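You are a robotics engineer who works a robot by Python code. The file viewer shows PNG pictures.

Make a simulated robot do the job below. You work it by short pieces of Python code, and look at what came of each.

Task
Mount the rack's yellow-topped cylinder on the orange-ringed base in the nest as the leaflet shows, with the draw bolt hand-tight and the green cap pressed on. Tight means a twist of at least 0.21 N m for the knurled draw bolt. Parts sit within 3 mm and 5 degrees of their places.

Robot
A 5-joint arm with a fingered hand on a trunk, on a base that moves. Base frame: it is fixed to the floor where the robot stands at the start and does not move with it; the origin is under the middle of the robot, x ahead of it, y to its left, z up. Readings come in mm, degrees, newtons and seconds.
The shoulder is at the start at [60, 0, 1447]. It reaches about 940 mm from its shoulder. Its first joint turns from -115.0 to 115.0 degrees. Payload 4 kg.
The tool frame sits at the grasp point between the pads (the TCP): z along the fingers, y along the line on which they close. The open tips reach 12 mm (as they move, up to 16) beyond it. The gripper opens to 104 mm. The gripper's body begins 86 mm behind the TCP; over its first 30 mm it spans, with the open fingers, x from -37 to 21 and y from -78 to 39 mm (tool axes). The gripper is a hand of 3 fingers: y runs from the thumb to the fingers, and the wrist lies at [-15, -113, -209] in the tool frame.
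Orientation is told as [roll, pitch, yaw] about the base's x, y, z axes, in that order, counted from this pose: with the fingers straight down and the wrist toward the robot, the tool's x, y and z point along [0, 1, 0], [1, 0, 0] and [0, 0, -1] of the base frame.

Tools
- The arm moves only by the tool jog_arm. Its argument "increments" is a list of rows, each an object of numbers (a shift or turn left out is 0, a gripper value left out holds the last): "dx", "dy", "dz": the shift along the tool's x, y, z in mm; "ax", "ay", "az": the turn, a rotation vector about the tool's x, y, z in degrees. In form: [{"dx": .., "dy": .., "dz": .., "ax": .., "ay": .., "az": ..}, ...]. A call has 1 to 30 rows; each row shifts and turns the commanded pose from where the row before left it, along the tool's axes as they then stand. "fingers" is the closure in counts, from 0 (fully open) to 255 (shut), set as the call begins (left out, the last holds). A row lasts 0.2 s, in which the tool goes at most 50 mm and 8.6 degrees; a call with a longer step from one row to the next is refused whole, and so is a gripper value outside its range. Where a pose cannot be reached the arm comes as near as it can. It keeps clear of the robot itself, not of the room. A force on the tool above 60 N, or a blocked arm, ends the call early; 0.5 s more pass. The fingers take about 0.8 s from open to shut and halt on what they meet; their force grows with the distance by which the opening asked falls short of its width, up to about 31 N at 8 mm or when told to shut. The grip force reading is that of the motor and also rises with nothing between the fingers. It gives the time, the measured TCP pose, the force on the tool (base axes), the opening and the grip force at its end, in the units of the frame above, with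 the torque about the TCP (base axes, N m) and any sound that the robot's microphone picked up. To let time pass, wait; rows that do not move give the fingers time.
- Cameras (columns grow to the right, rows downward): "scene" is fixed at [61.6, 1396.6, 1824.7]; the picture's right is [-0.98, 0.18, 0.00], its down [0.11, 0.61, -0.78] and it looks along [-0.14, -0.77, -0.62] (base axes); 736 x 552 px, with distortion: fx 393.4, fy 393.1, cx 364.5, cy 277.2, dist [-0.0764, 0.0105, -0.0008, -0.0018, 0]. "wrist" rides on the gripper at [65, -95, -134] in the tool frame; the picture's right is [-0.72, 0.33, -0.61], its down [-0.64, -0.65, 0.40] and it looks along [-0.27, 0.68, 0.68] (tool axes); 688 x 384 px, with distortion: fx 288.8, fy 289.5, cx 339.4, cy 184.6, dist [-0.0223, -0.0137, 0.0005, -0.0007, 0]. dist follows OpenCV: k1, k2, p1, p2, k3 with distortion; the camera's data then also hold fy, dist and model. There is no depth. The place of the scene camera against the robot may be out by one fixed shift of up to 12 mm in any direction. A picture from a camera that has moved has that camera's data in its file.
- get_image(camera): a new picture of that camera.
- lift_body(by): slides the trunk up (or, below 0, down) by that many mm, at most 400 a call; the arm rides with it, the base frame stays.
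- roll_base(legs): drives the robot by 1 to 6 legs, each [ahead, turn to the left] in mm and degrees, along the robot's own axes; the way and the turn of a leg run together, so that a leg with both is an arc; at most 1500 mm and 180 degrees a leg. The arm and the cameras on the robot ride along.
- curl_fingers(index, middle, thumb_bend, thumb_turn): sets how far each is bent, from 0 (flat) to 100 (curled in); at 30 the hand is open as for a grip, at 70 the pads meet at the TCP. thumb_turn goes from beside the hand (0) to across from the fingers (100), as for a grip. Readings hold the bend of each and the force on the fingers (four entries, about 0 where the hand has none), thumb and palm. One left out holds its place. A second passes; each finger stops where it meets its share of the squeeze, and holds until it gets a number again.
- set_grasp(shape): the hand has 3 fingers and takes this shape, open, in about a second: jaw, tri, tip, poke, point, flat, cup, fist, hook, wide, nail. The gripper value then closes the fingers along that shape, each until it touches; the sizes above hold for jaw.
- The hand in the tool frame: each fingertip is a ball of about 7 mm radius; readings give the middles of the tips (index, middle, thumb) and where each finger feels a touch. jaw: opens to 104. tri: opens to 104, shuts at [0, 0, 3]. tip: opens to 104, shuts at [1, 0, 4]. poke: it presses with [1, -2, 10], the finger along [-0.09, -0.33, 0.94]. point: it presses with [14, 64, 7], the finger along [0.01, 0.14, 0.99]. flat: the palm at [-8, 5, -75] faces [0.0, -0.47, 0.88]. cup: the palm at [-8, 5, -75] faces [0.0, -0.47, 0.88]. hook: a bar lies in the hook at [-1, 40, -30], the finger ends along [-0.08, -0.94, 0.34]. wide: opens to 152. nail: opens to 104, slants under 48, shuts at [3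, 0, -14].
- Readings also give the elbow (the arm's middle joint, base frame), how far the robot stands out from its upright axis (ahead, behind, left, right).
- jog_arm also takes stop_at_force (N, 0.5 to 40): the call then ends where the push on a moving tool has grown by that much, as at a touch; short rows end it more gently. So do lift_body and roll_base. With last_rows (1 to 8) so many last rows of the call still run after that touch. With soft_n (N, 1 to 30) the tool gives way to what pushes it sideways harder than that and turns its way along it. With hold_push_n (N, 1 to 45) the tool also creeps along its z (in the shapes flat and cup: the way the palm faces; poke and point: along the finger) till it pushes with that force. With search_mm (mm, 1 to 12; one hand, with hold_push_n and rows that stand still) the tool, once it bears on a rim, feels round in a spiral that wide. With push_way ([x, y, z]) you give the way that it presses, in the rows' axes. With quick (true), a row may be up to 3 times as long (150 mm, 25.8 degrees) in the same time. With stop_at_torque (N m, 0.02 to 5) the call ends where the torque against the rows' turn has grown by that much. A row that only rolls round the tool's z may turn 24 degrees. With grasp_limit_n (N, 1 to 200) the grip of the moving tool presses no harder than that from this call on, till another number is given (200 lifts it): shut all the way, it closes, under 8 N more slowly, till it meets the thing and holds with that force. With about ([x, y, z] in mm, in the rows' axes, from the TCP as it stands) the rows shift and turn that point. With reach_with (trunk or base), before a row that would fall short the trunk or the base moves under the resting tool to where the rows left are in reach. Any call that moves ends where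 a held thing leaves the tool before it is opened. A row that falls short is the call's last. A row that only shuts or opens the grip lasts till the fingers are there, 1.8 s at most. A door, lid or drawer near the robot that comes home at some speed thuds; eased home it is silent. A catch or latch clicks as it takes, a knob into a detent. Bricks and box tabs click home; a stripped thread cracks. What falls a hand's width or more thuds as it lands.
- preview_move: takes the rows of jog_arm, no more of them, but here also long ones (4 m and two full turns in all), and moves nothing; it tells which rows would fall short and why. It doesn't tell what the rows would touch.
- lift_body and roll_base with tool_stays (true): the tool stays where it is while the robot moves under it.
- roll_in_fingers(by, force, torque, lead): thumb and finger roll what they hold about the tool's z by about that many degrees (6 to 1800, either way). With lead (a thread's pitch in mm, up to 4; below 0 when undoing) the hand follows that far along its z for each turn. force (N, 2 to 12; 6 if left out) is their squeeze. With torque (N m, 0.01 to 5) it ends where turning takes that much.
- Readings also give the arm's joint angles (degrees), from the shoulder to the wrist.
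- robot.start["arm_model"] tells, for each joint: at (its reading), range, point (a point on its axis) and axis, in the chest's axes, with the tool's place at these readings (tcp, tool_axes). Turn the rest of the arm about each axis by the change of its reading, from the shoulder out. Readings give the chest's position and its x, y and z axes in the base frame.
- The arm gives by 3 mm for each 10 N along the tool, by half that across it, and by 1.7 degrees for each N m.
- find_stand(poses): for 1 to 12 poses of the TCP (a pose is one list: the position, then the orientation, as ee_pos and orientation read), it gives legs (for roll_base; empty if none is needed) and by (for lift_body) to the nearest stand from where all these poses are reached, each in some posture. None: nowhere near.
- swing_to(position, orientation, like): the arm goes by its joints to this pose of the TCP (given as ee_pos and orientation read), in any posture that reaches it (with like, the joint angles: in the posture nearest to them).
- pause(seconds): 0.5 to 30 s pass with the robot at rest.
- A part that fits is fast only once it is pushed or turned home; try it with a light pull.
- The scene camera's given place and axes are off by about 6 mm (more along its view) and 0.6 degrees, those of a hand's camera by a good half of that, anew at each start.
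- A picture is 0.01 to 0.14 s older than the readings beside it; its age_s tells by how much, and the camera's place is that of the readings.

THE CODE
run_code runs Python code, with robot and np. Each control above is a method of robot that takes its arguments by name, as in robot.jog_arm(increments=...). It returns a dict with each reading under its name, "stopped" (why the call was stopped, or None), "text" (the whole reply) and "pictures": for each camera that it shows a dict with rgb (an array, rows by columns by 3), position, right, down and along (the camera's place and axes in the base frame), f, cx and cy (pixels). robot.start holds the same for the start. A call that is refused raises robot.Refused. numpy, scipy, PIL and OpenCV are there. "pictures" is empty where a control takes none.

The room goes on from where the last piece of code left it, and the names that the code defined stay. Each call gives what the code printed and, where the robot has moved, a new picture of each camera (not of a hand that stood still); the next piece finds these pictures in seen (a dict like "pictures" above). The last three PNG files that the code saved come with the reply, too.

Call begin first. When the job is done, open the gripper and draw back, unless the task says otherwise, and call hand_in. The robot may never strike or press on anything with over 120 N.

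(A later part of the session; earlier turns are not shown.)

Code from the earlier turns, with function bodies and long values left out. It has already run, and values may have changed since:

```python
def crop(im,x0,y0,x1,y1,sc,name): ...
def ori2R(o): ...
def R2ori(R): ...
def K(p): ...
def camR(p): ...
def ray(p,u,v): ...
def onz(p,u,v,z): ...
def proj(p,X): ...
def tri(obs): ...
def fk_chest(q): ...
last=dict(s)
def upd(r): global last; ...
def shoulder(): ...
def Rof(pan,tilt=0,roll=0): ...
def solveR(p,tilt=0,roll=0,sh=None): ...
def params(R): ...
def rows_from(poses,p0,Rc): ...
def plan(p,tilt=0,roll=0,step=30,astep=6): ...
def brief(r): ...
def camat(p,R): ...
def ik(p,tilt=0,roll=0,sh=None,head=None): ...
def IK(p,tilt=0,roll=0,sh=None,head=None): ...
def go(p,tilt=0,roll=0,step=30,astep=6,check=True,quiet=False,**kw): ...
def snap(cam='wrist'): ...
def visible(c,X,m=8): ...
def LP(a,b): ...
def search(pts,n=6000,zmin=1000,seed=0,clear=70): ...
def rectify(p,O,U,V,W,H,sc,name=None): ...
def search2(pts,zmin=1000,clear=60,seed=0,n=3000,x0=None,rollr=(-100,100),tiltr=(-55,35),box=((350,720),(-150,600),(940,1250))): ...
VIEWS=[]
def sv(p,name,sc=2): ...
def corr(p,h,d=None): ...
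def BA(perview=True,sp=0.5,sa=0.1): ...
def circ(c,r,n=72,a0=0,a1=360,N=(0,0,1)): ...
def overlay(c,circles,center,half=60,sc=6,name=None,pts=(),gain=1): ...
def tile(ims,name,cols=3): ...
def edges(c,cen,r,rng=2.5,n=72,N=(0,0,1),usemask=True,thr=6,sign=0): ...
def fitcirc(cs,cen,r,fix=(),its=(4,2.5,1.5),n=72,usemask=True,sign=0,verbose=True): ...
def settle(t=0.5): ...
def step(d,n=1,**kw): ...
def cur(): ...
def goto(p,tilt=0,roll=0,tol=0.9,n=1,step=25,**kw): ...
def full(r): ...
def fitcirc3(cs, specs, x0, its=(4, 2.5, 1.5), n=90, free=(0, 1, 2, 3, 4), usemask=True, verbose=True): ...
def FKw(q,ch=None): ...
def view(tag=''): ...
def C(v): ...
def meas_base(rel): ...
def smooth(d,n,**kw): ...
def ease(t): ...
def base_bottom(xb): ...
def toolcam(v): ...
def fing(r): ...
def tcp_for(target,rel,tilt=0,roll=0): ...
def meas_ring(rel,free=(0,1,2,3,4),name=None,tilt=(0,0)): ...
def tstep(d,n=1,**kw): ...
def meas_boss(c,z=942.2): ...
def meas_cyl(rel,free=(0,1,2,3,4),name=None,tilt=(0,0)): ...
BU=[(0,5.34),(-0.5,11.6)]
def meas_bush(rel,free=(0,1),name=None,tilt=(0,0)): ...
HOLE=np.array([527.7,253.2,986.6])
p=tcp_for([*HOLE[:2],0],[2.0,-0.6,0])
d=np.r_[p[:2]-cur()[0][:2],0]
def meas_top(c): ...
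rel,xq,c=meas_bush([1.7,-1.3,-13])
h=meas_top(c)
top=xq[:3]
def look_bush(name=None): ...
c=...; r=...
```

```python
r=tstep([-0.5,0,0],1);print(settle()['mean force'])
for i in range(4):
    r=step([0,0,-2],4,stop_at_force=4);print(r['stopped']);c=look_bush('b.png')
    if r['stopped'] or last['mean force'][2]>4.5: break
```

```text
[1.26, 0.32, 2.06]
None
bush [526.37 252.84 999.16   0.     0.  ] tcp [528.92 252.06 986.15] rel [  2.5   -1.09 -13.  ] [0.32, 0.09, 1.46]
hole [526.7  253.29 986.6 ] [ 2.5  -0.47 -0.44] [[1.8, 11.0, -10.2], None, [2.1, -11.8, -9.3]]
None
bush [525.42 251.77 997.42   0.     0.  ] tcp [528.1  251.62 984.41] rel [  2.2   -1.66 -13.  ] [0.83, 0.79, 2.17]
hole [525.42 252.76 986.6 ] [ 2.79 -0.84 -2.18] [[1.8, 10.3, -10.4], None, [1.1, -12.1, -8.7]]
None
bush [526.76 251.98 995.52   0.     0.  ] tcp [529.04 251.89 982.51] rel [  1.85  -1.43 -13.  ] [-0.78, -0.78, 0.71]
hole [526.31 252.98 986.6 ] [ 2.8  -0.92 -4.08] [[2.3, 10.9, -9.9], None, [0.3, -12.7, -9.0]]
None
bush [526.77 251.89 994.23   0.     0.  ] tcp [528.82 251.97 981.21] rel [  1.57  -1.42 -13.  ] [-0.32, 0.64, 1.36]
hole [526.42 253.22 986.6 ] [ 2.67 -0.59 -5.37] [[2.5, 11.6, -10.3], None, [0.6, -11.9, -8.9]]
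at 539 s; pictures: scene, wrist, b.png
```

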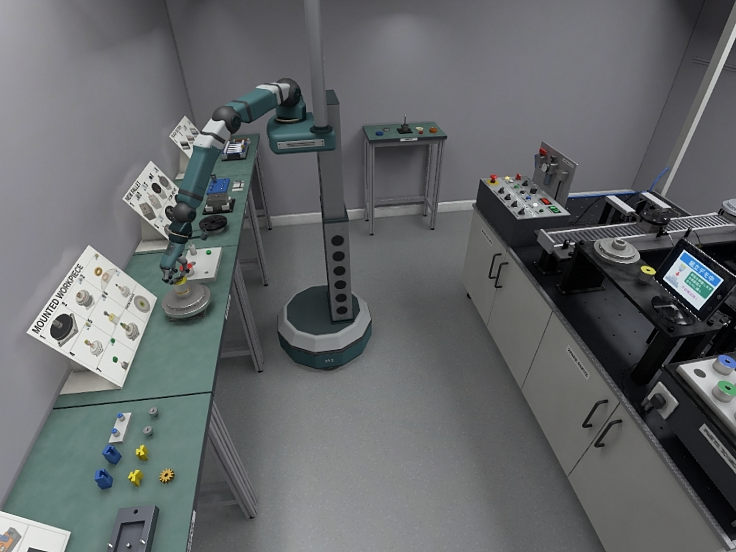

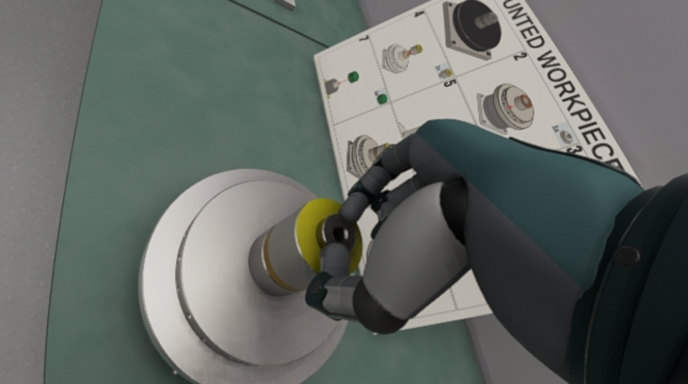

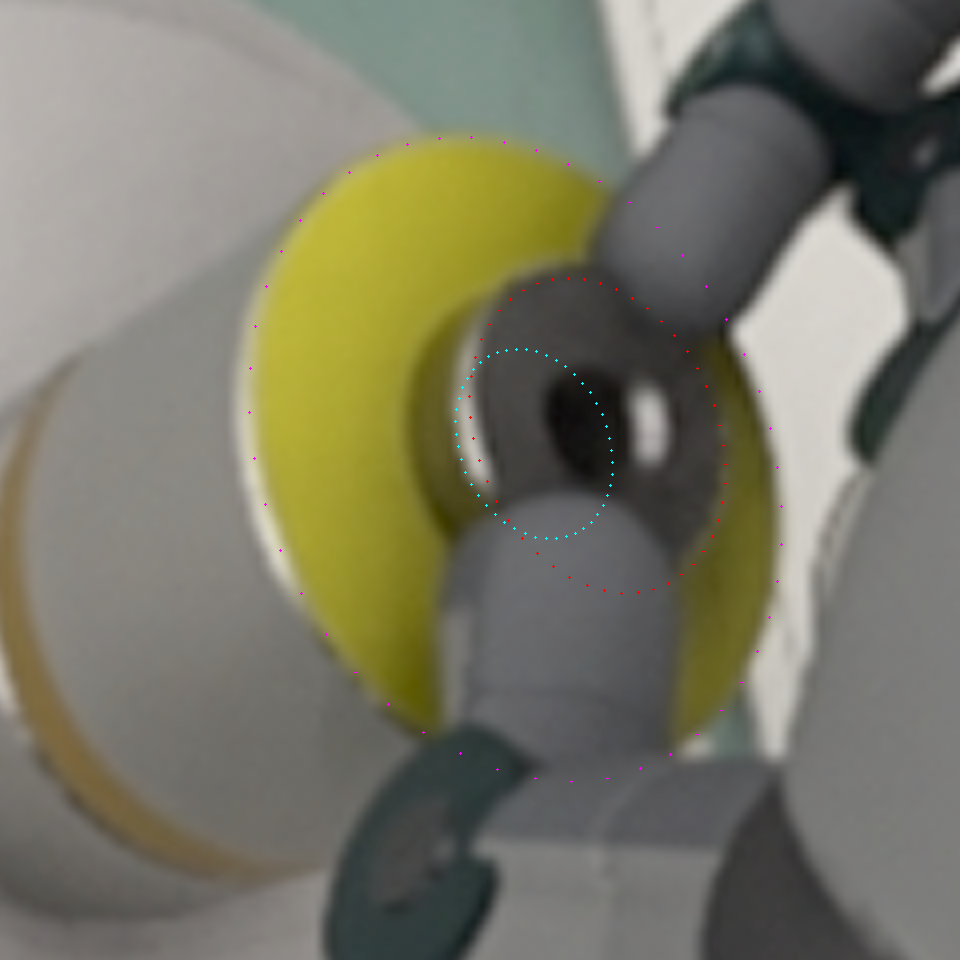

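```python
r=upd(robot.jog_arm(increments=[{}]*4,fingers=172));fing(r)
r=smooth([0,0,45],10)
r=go([560,215,1050],5,0,quiet=True);c1=C(view('u1'))
r=go([480,190,1010],-12,0,quiet=True);c2=C(view('u2'))
xy,cc=fitcirc3([c1,c2],[(0,24.3)],HOLE,free=(0,1,2));xq,cc2=fitcirc3([c1,c2],BU,HOLE+[0,0,8.3],free=(0,1,2),its=(3,2,1.5));print(xq-xy)
tile([overlay(c,cc+cc2,xq[:3]-[0,0,20],60,7,gain=1.3) for c in (c1,c2)],'a.png',2)
```

```text
{'stopped': None, 'ee_pos': [528.0, 252.7, 980.3], 'mean force': [0.1, 0.22, 0.46], 'finger_gap': 35.2, 'grasp_force': 0.1, 'finger forces': [0.1, 0.0, 0.0, 0.0, 0.0, 0.0], 'fingertips': [[1.6, 24.1, -14.3], [-9.6, -4.3, -47.3], [1.7, -25.3, -15.2]], 'touch': None}
[526.64 253.8  984.53   0.     0.  ] n [86, 61] mad 0.47
[525.27 251.87 998.36   0.     0.  ] n [73, 90, 35, 24] mad 0.25
[-1.36816287 -1.93546523 13.83077474  0.          0.        ]
at 546 s; pictures: scene, wrist, a.png
```

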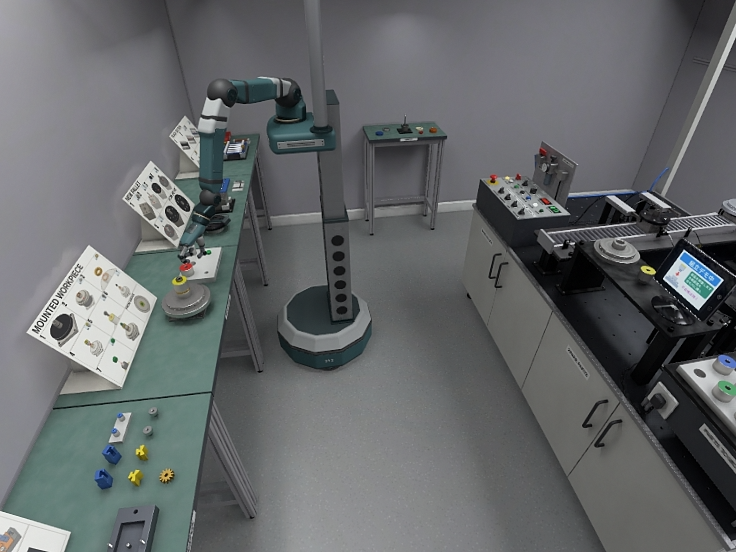

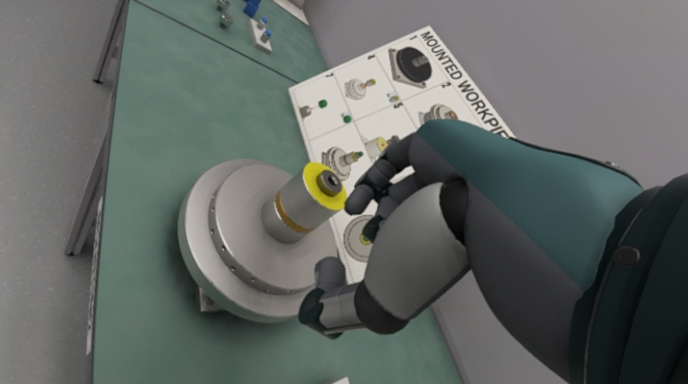

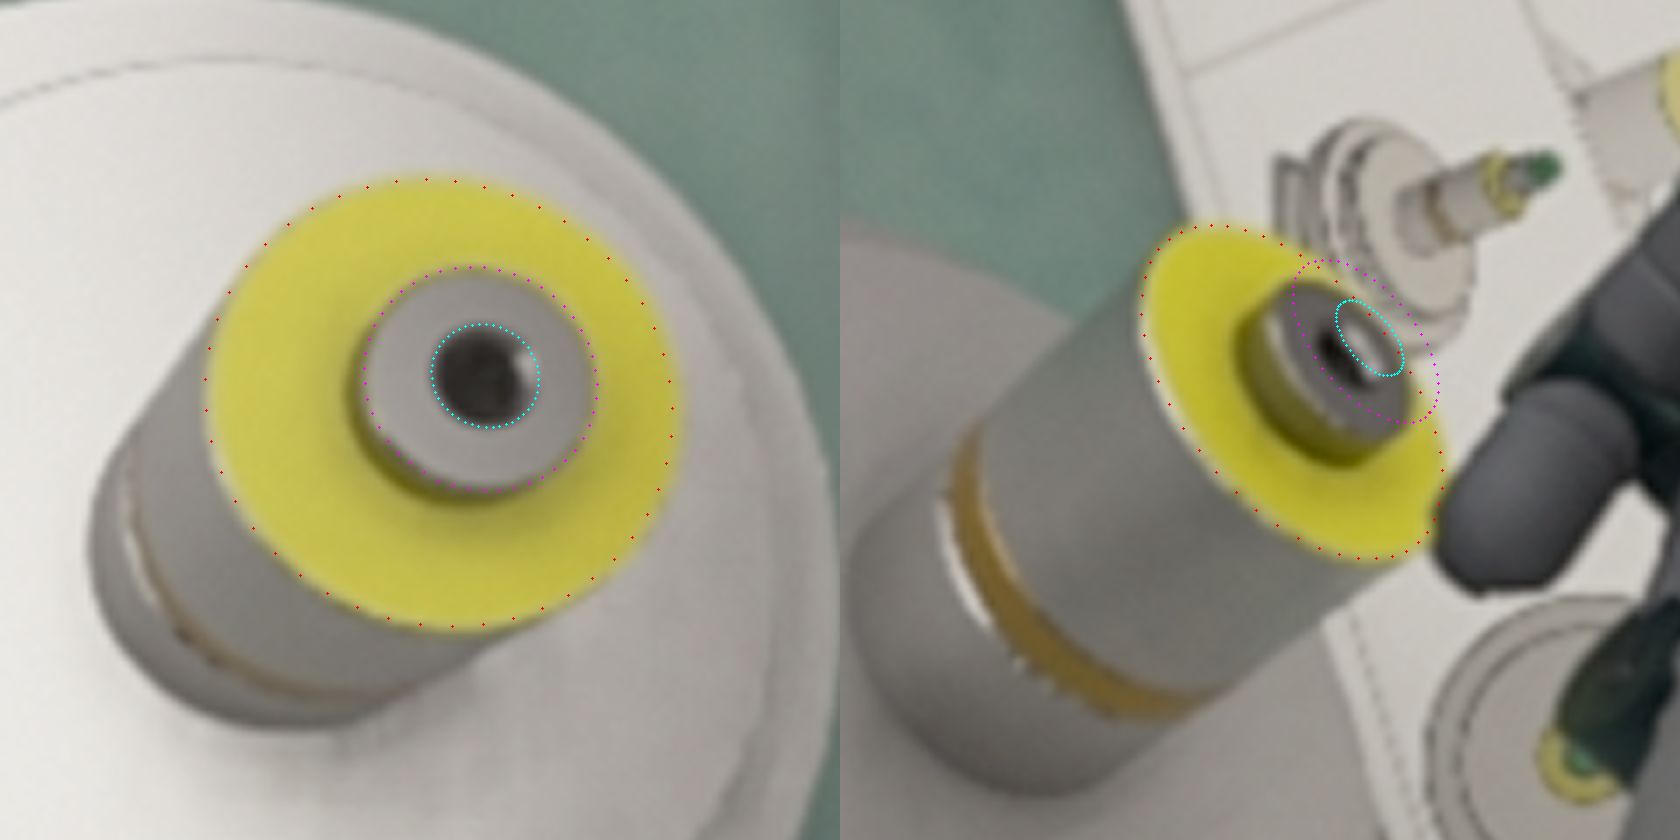

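```python
ims=[]
for c in (c1,c2):
    y_,cc=fitcirc3([c],[(0,24.5)],[527,253.5,985.5],free=(0,1));t=y_[:3]
    ims.append(overlay(c,[(t,24.5),(t,11.7),(t+[0,0,8.3],11.4),(t+[0,0,8.3],5.3)],t,40,10,gain=1.3))
for t in ('m2','y1'):
    c=C(t);B=np.array([559.9,-81.4,978.])
    ims.append(overlay(c,[(B,14.5),(B+[0,0,6.5],5.3),(B-[0,0,18],14.5),(np.r_[B[:2],914],11.5),(np.r_[B[:2],914],4),(np.r_[B[:2],874],11.5)],B-[0,0,45],100,4,gain=1.5))
tile(ims,'a.png',2)
```

```text
[526.78 253.55 985.5    0.     0.  ] n [89] mad 0.24
[525.47 252.69 985.5    0.     0.  ] n [62] mad 0.36
at 546 s; pictures: a.png
```

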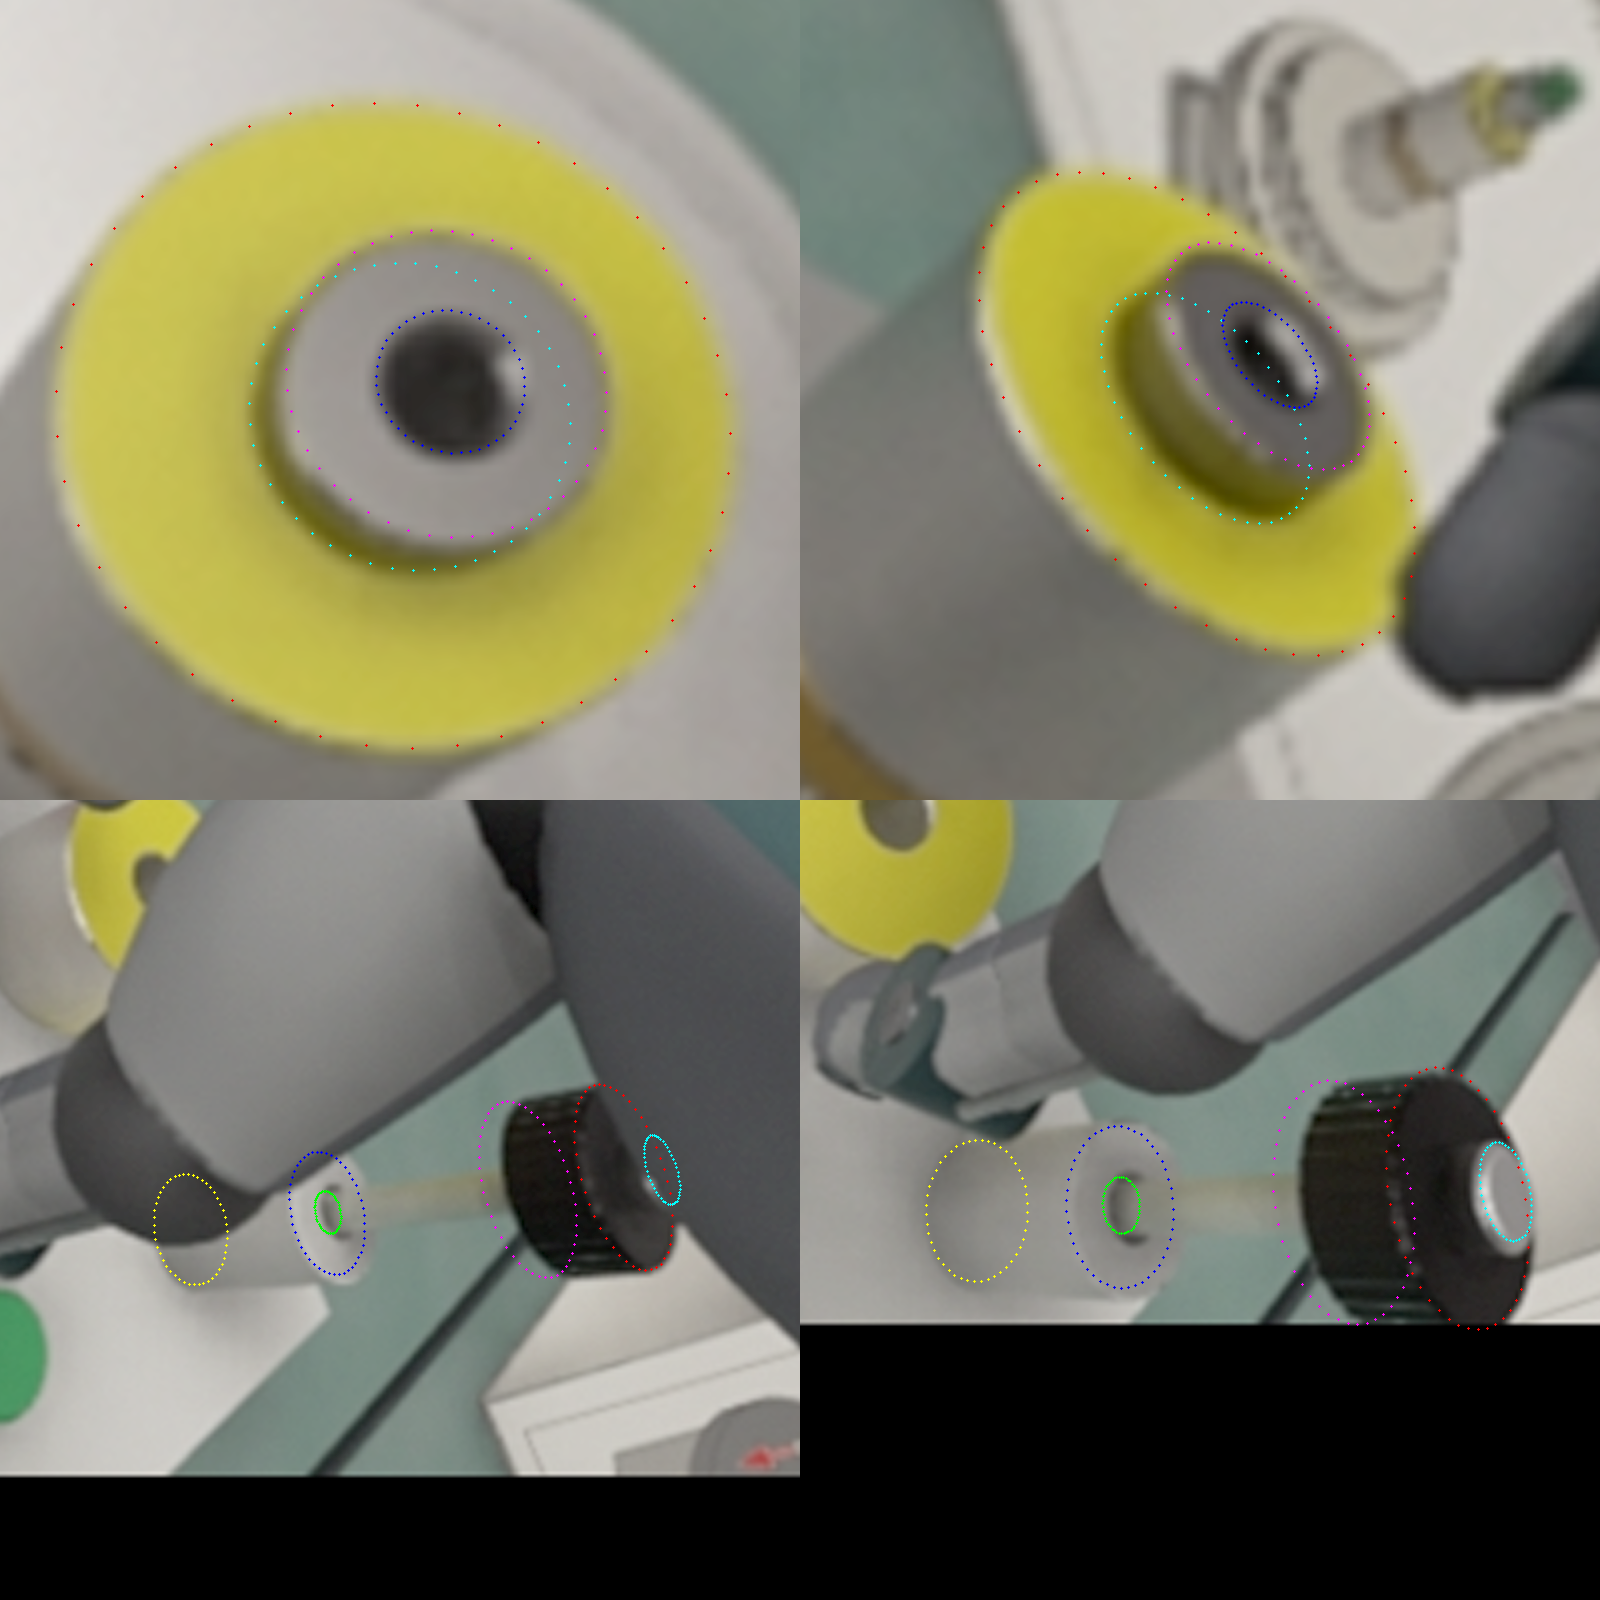

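```python
r=go([500,120,1050],0,0,quiet=True)
upd(robot.set_grasp(shape='tri'));upd(robot.jog_arm(increments=[{}],fingers=135))
BOLT=np.array([559.9,-81.4,977.5])
r=go([559.9,-81.4,1050],quiet=True);r=goto([559.9,-81.4,1008],step=12)
BH=[(0,14.3),(6.6,5.4)]
def meas_bolt(rel,free=(0,1),name=None,tilt=(0,0),its=(3,2,1.5)):
    c=C(view('k'));x_,cc=fitcirc3([c],BH,[*(c['p']+c['R']@np.array(rel)),*tilt],usemask=False,free=free,its=its,verbose=False);rel=c['R'].T@(x_[:3]-c['p'])
    print('bolt',np.round(x_,2),'tcp',np.round(c['p'],2),'rel',np.round(rel,2),last['mean force'])
    if name: overlay(c,cc+[(cc[0][0]-14*cc[0][2],14.3,cc[0][2])],x_[:3]-[0,0,20],60,8,name,gain=1.5)
    return rel,x_,c
rel,xk,c=meas_bolt([0,0,cur()[0][2]-977.5],name='a.png')
```

```text
{'stopped': None, 'ee_pos': [560.8, -81.2, 1008.9], 'orientation': [0.1, 0.1, 24.5], 'contact_force': [-0.4, 0.3, 0.7], 'moment': [0.01, 0.03, 0.0], 'finger_gap': 48.9, 'grasp_force': 0.0, 'joint angles': [-25.1, 64.3, 0.0, 106.4, 0.0, -27.6, 0.1]}
bolt [560.89 -82.05 977.29   0.     0.  ] tcp [ 559.88  -81.79 1007.91] rel [-0.71  0.86 30.62] [0.21, 0.01, 0.44]
at 555 s; pictures: scene, wrist, a.png
```

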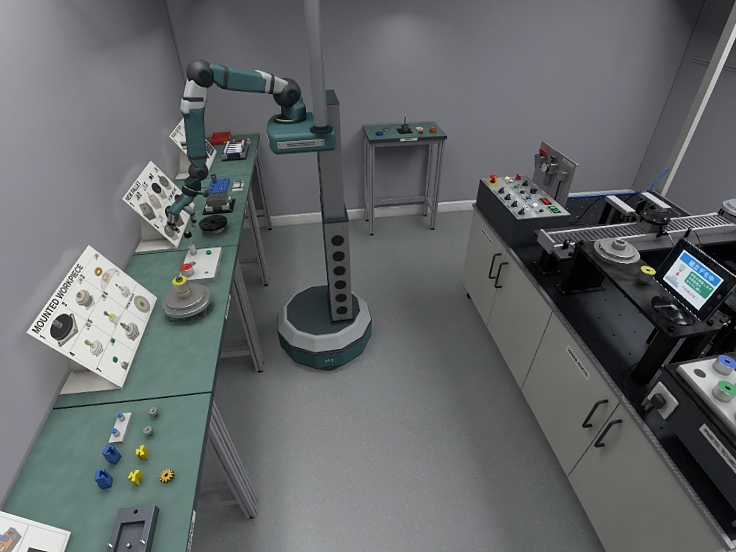

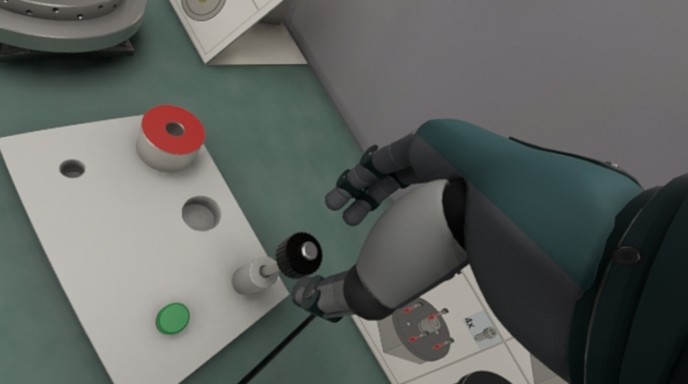

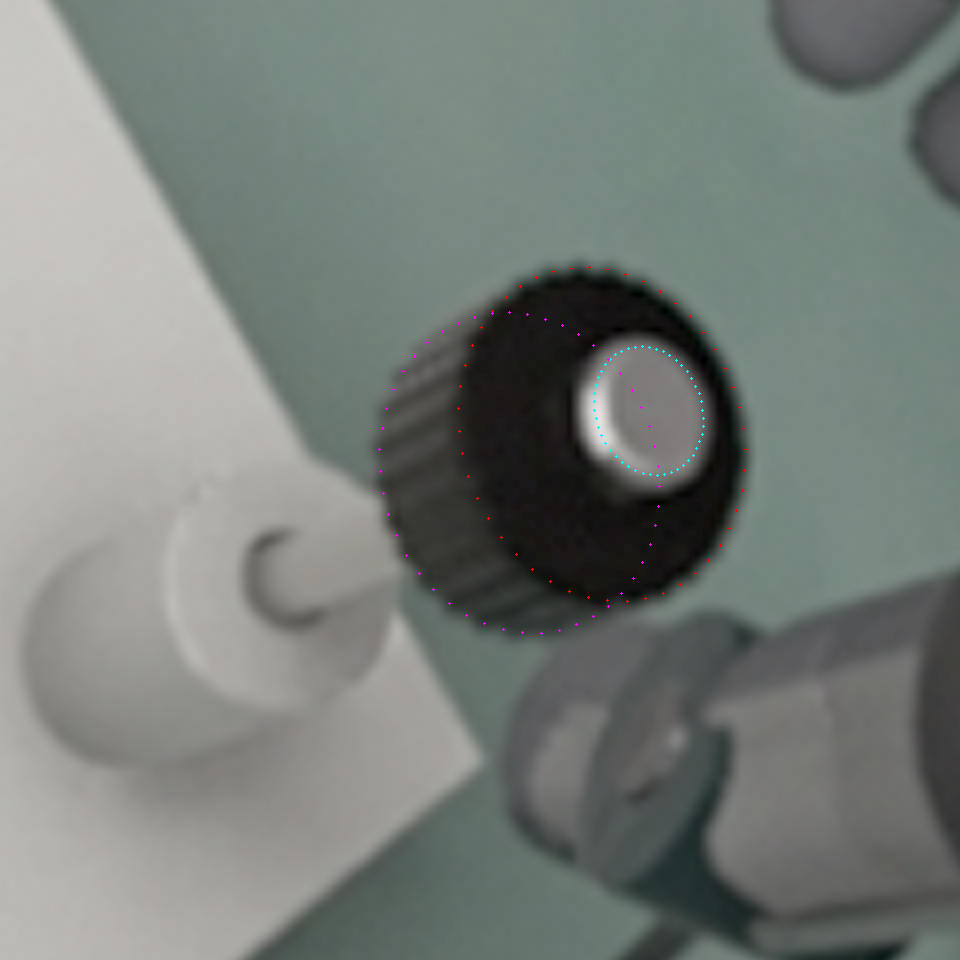

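```python
BH=[(0,14.3),(6.3,6.0)]
r=goto([560.6,-81.7,974.0],step=8,stop_at_force=4)
rel,xk,c=meas_bolt([0,0,cur()[0][2]-977.3])
r=upd(robot.jog_arm(increments=[{}]*7,fingers=255,grasp_limit_n=10));fing(r)
rel,xk,c=meas_bolt(rel)
r=smooth([0,0,15],8,stop_at_force=6);print(r['stopped']);rel,xk,c=meas_bolt(rel)
r=smooth([0,0,25],10,stop_at_force=6);print(r['stopped']);rel,xk,c=meas_bolt(rel,name='a.png');fing(last)
```

```text
{'stopped': None, 'ee_pos': [561.1, -80.6, 974.8], 'orientation': [-0.1, 0.0, 24.7], 'contact_force': [0.2, -0.2, -0.1], 'moment': [-0.02, -0.01, 0.0], 'finger_gap': 48.9, 'grasp_force': 0.0, 'joint angles': [-25.2, 69.8, 0.0, 102.4, 0.0, -29.3, -0.2]}
bolt [561.27 -81.6  977.28   0.     0.  ] tcp [560.64 -80.81 974.39] rel [-0.99  0.24 -2.88] [0.07, 0.12, -0.03]
{'stopped': None, 'ee_pos': [561.2, -80.5, 974.7], 'mean force': [0.07, -0.05, -0.03], 'finger_gap': 20.5, 'grasp_force': 9.4, 'finger forces': [5.8, 3.3, 0.0, 0.1, 8.4, 0.0], 'fingertips': [[10.0, 17.0, 3.9], [-9.1, 15.8, 3.4], [0.5, -21.1, 2.2]], 'touch': [[7.0, 13.2, 5.6], [-5.9, 12.7, 3.5], [0.9, -15.6, 2.4]]}
bolt [560.5  -81.55 976.91   0.     0.  ] tcp [560.31 -80.86 974.03] rel [-0.71 -0.12 -2.88] [0.09, -0.14, -0.35]
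None
bolt [561.37 -81.64 990.62   0.     0.  ] tcp [561.11 -80.89 987.74] rel [-0.8  -0.08 -2.88] [0.31, 0.17, -1.24]
None
bolt [ 560.5   -81.99 1015.1     0.      0.  ] tcp [ 560.29  -81.21 1012.22] rel [-0.8  -0.13 -2.88] [0.02, -0.15, -1.09]
{'stopped': None, 'ee_pos': [560.8, -81.2, 1012.3], 'mean force': [0.02, -0.15, -1.09], 'finger_gap': 21.2, 'grasp_force': 9.7, 'finger forces': [7.1, 4.2, 0.0, 0.0, 10.2, 0.0], 'fingertips': [[8.0, 17.1, 3.9], [-9.1, 15.8, 3.4], [1.1, -20.3, 3.7]], 'touch': [[6.6, 12.7, 4.2], [-5.7, 12.1, 4.1], [1.0, -16.1, 2.6]]}
at 566 s; pictures: scene, wrist, a.png
```

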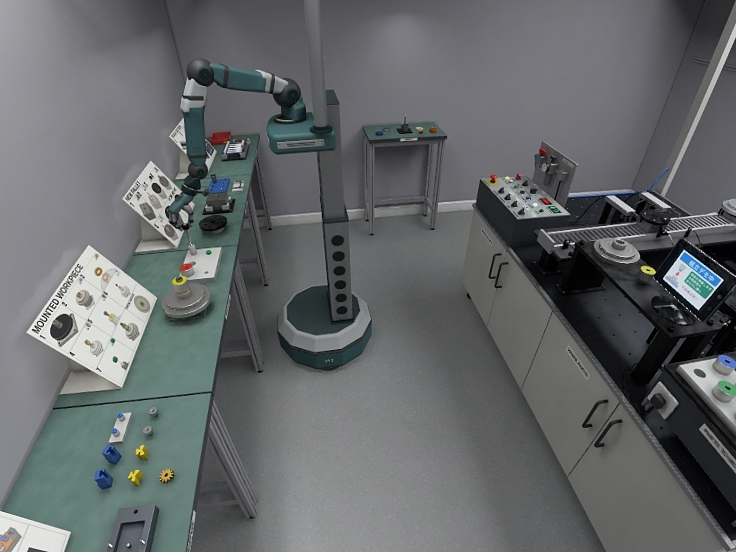

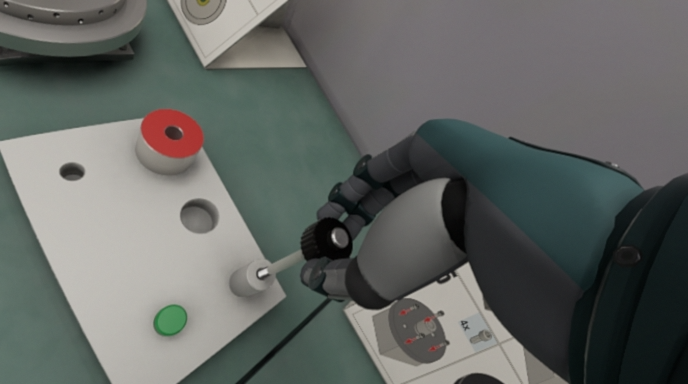

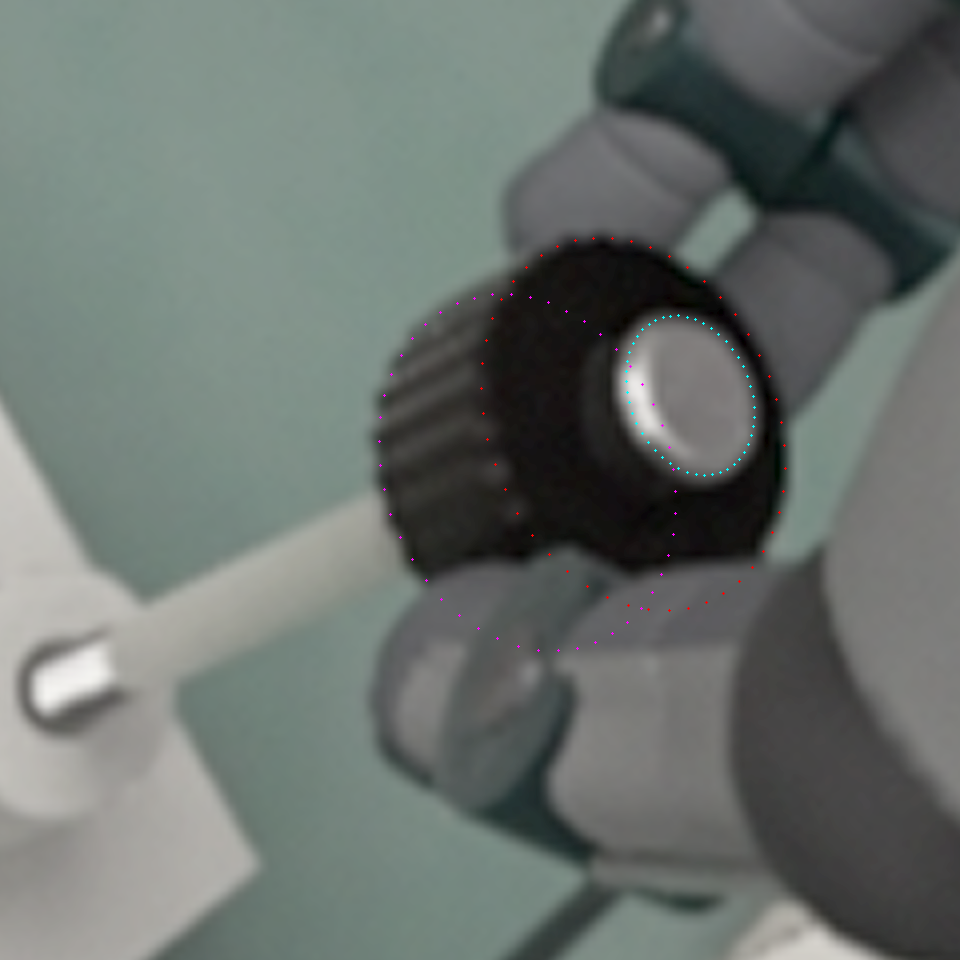

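```python
ims=[]
def tipview(c,z,half=30,sc=12,extra=()):
    ax=c['p']+c['R']@np.array([-0.8,-0.1,z]);return overlay(c,list(extra),ax,half,sc,gain=1.0,pts=[c['p']+c['R']@np.array([-0.8,-0.1,zz]) for zz in (80,90,100,110)])
hx=fitcirc([c],[560.3,-81.4,915],12,fix=(2,3),usemask=False);print(c['R'].T@(hx[:3]-c['p']))
ims.append(tipview(c,95,extra=[(hx[:3],12),(hx[:3],5)]))
for dz in (8,10,25):
    r=smooth([0,0,dz],8,stop_at_force=6);rel,xk,c=meas_bolt(rel);ims.append(tipview(c,95))
tile(ims,'a.png',2)
```

```text
[558.52 -82.12 915.    12.  ] n [42] mad 0.26
[ 0.08534872 -1.98123624 97.21616507]
bolt [ 561.    -81.84 1023.84    0.      0.  ] tcp [ 560.78  -81.05 1020.96] rel [-0.82 -0.13 -2.88] [-0.19, 0.01, -1.21]
bolt [ 560.24  -81.58 1035.27    0.      0.  ] tcp [ 560.02  -80.74 1032.39] rel [-0.85 -0.14 -2.88] [-0.27, -0.06, -1.16]
bolt [ 560.41  -81.8  1059.35    0.      0.  ] tcp [ 560.13  -80.98 1056.47] rel [-0.87 -0.09 -2.88] [0.01, 0.12, -0.94]
at 574 s; pictures: scene, wrist, a.png
```

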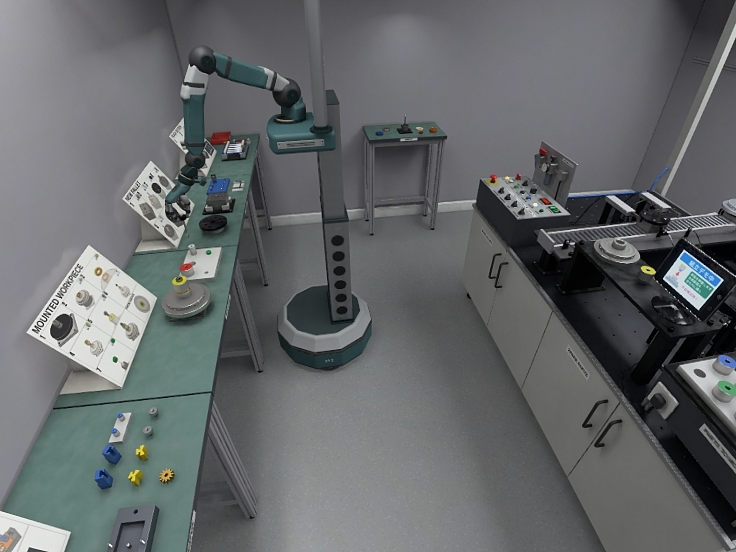

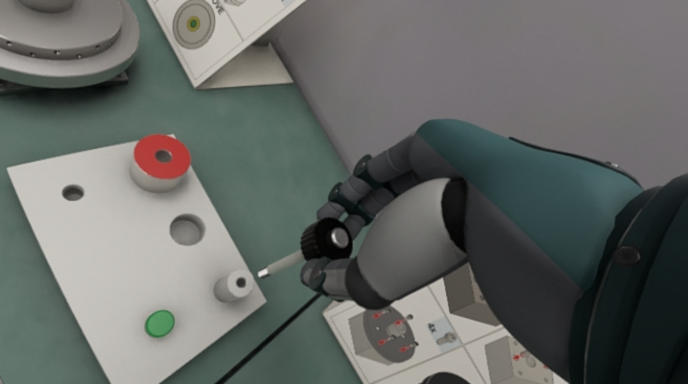

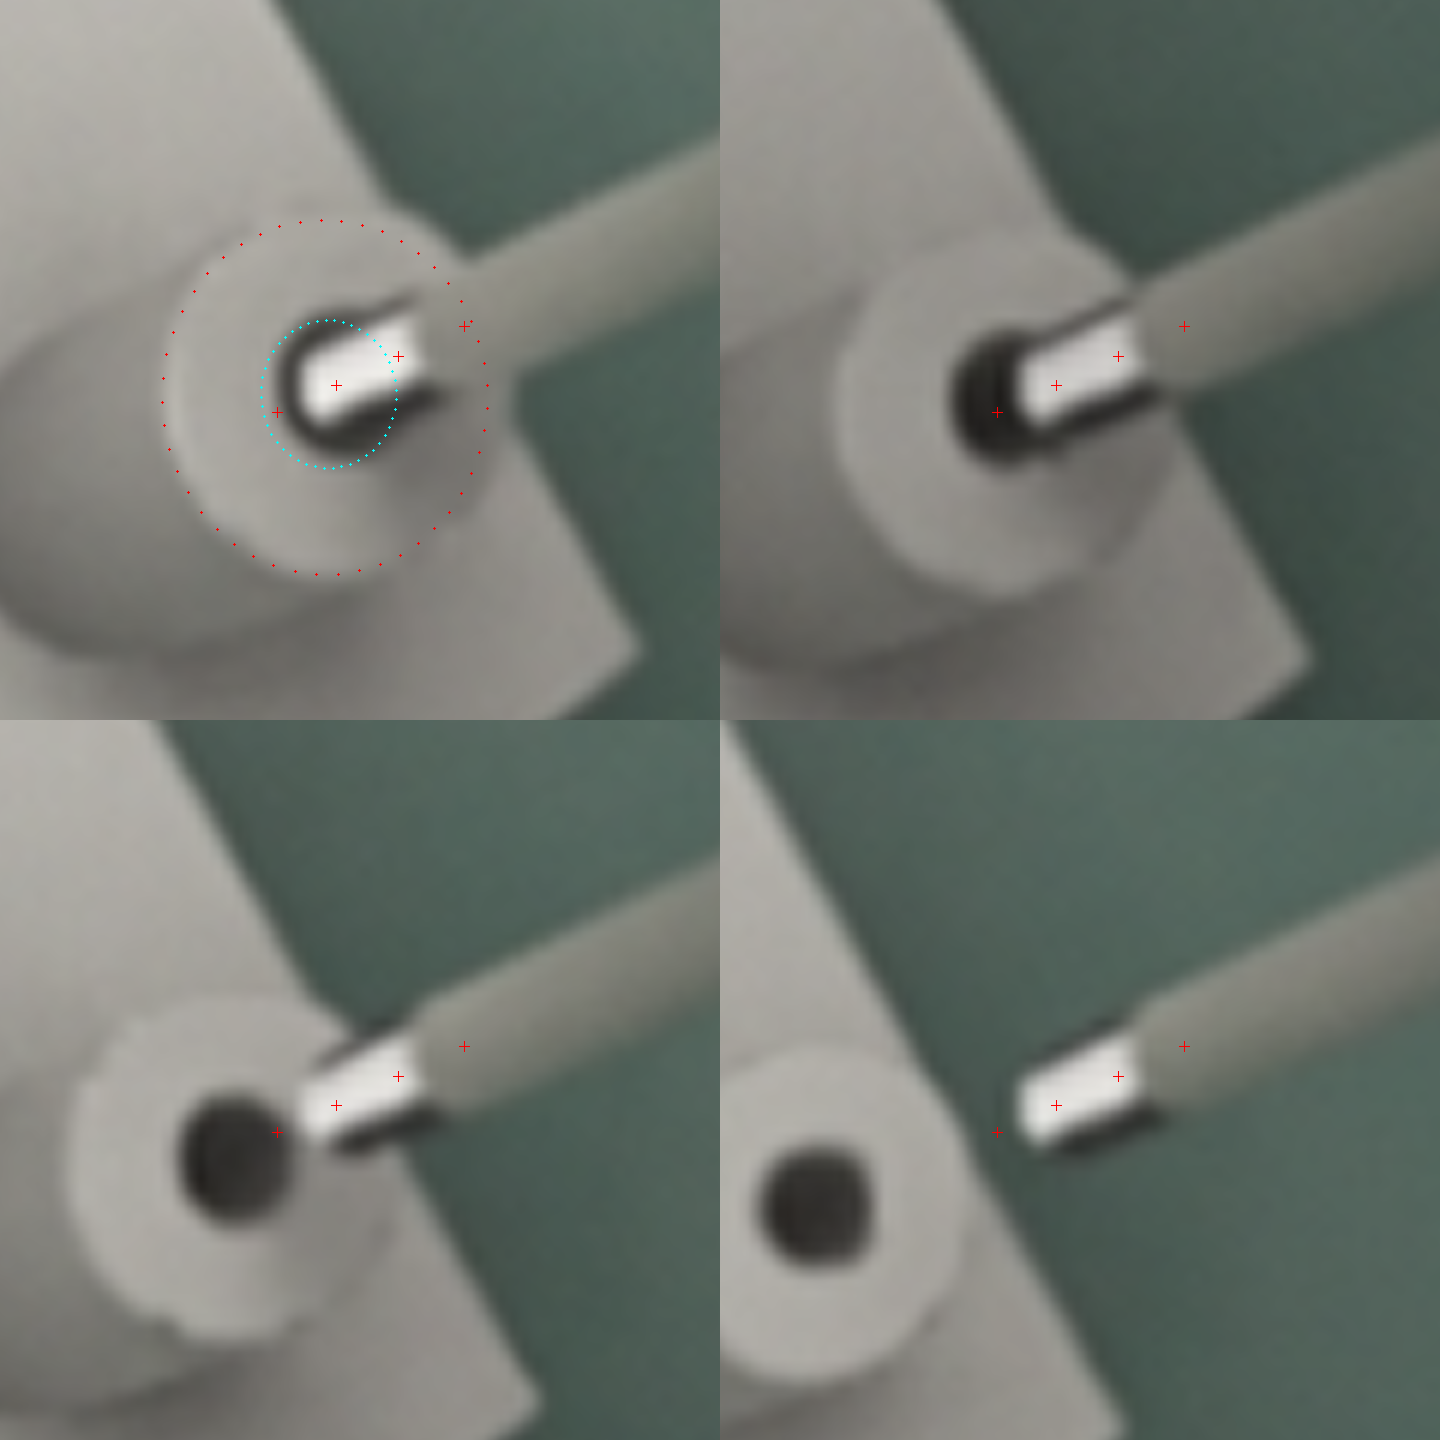

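```python
r=smooth([0,0,1115-cur()[0][2]],12)
AXB=np.array([527.2,253.4,994.])
p=tcp_for([*AXB[:2],0],[-0.8,-0.1,0]);d=np.r_[p[:2]-cur()[0][:2],0]
r=smooth(d,26);r=smooth([0,0,1104-cur()[0][2]],6,stop_at_force=3)
def look_bolt(name=None):
    c=C(view('k'));y_,cc=fitcirc3([c],[(-8.3,24.5),(-0.5,11.6)],AXB,free=(0,1),verbose=False,usemask=True,its=(3,2,1.5));h=y_[:3];hr=c['R'].T@(h-c['p'])
    print('bush',np.round(h,2),'rel',np.round(hr,2),'tcp',np.round(c['p'],2),'boss',np.round(meas_boss(c),2),last['mean force'])
    im=overlay(c,cc+[(h,5.3)],h,40,10,name,gain=1.3,pts=[c['p']+c['R']@np.array([-0.8,-0.1,zz]) for zz in (80,97.5)]);return c,hr,im
c,hr,im=look_bolt('a.png');fing(last)
```

```text
bush [527.63 253.02 994.  ] rel [ -0.83  -0.95 110.43] tcp [ 527.01  254.49 1104.42] boss [528.87 253.45 942.2 ] [-0.34, -0.07, -0.96]
{'stopped': None, 'ee_pos': [527.2, 255.3, 1105.0], 'mean force': [-0.34, -0.07, -0.96], 'finger_gap': 20.8, 'grasp_force': 10.2, 'finger forces': [6.8, 3.0, 0.1, 0.0, 9.4, 0.0], 'fingertips': [[8.8, 16.6, 4.4], [-9.1, 15.8, 3.4], [1.1, -20.3, 3.7]], 'touch': [[8.4, 12.3, 4.7], [-6.1, 11.8, 3.8], [0.5, -16.0, 3.2]]}
at 584 s; pictures: scene, wrist, a.png
```

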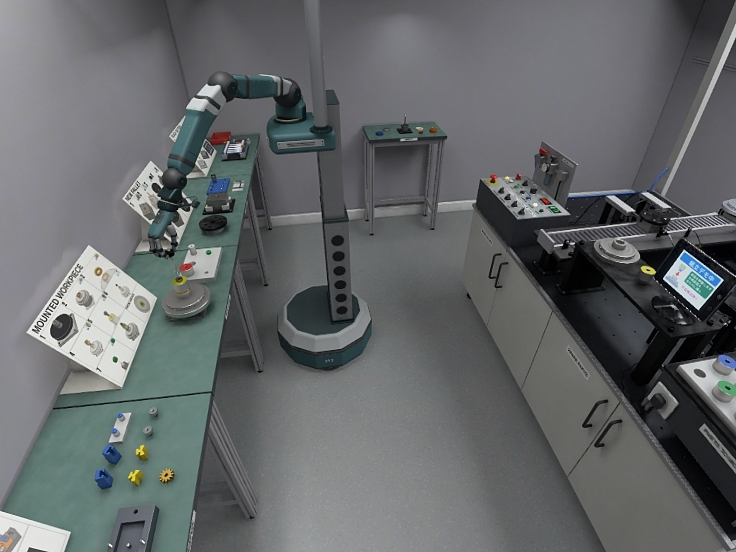

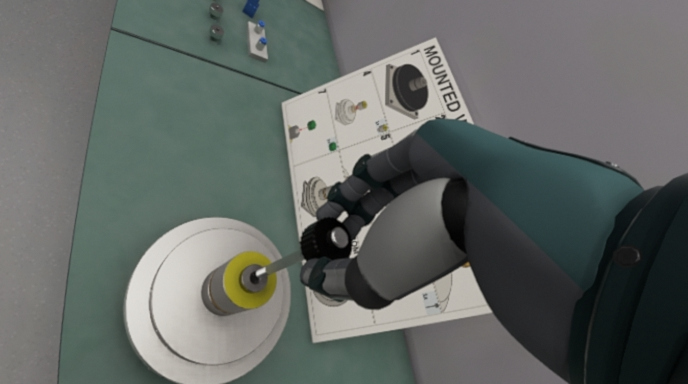

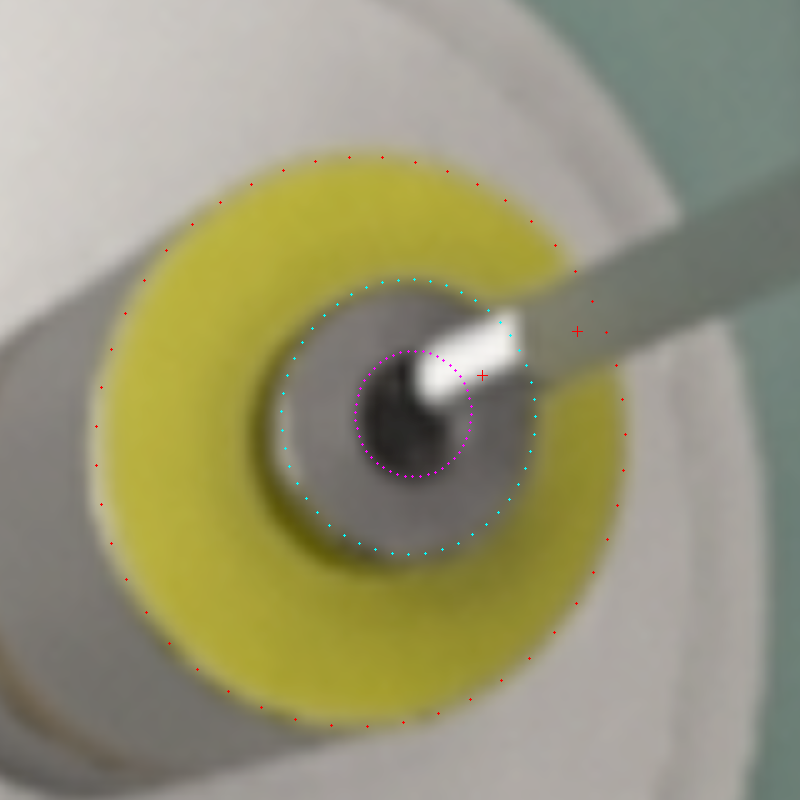

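```python
def white(v):
    tc=toolcam(v);uv=proj(tc,[-0.8,-0.1,95])[0];x0,y0=int(uv[0])-12,int(uv[1])-12
    g=v['rgb'][y0:y0+25,x0:x0+25].astype(float).min(2);w=np.clip(g-0.85*g.max(),0,None)
    yy,xx=np.mgrid[:25,:25];u,vv=x0+(w*xx).sum()/w.sum(),y0+(w*yy).sum()/w.sum()
    o,d=ray(tc,u,vv);return o+d*(95-o[2])/d[2]
ks=[v for v in VIEWS if v['tag']=='k']
for v in ks[-6:]: print(np.round(white(v),2))
WREF=white(ks[-2])
def tiprel(): return np.array([-0.85,-0.1,97.5])+(white(VIEWS[-1])-WREF)
print(tiprel(),hr)
```

```text
[-0.27  1.53 95.  ]
[-0.32 -0.37 95.  ]
[-0.34 -0.36 95.  ]
[-0.32 -0.44 95.  ]
[-0.3  -0.45 95.  ]
[ 1.64 -0.66 95.  ]
[ 1.09057064 -0.31014944 97.5       ] [ -0.82830082  -0.94762293 110.42597532]
at 584 s; pictures: none, as the robot has not moved
```

```python
d=hr-tiprel();r=tstep([d[0],d[1],9],6,stop_at_force=2.5);print(r['stopped'])
c,hr,im1=look_bolt();t=tiprel();print('tip',t)
d=hr-t
if np.linalg.norm(d[:2])>0.6:
    r=tstep([d[0],d[1],0],2);c,hr,im1=look_bolt();t=tiprel();print('tip',t)
r=step([0,0,-9],9,stop_at_force=2.5);print(r['stopped']);c,hr,im2=look_bolt();fing(last)
tile([im1,im2],'a.png',2)
```

```text
None
bush [527.14 252.2  994.  ] rel [  1.91  -1.42 101.2 ] tcp [ 528.98  252.55 1095.21] boss [528.55 252.41 942.2 ] [-0.03, 0.02, -1.1]
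tip [ 1.14780904 -0.3839116  97.5       ]
bush [527.19 252.9  994.  ] rel [  1.01   0.48 101.39] tcp [ 527.26  252.23 1095.39] boss [528.41 253.28 942.2 ] [0.12, -0.11, -0.81]
tip [ 1.15367289 -0.38471799 97.5       ]
stopped in row 8: the force on the tool changed by as much as was asked; the commanded pose now lies on the row's line, as far along as the tool got
bush [526.33 252.36 994.  ] rel [ 0.83  0.29 95.35] tcp [ 526.41  251.93 1089.36] boss [527.81 252.72 942.2 ] [-0.36, 0.3, 0.72]
{'stopped': None, 'ee_pos': [526.4, 253.0, 1089.3], 'mean force': [-0.36, 0.3, 0.72], 'finger_gap': 20.9, 'grasp_force': 9.8, 'finger forces': [7.0, 3.1, 0.0, 0.0, 9.7, 0.0], 'fingertips': [[8.8, 16.6, 4.4], [-9.1, 15.8, 3.4], [1.1, -20.3, 3.7]], 'touch': [[8.1, 13.1, 3.5], [-6.8, 12.2, 3.7], [1.4, -15.6, 3.3]]}
at 590 s; pictures: scene, wrist, a.png
```

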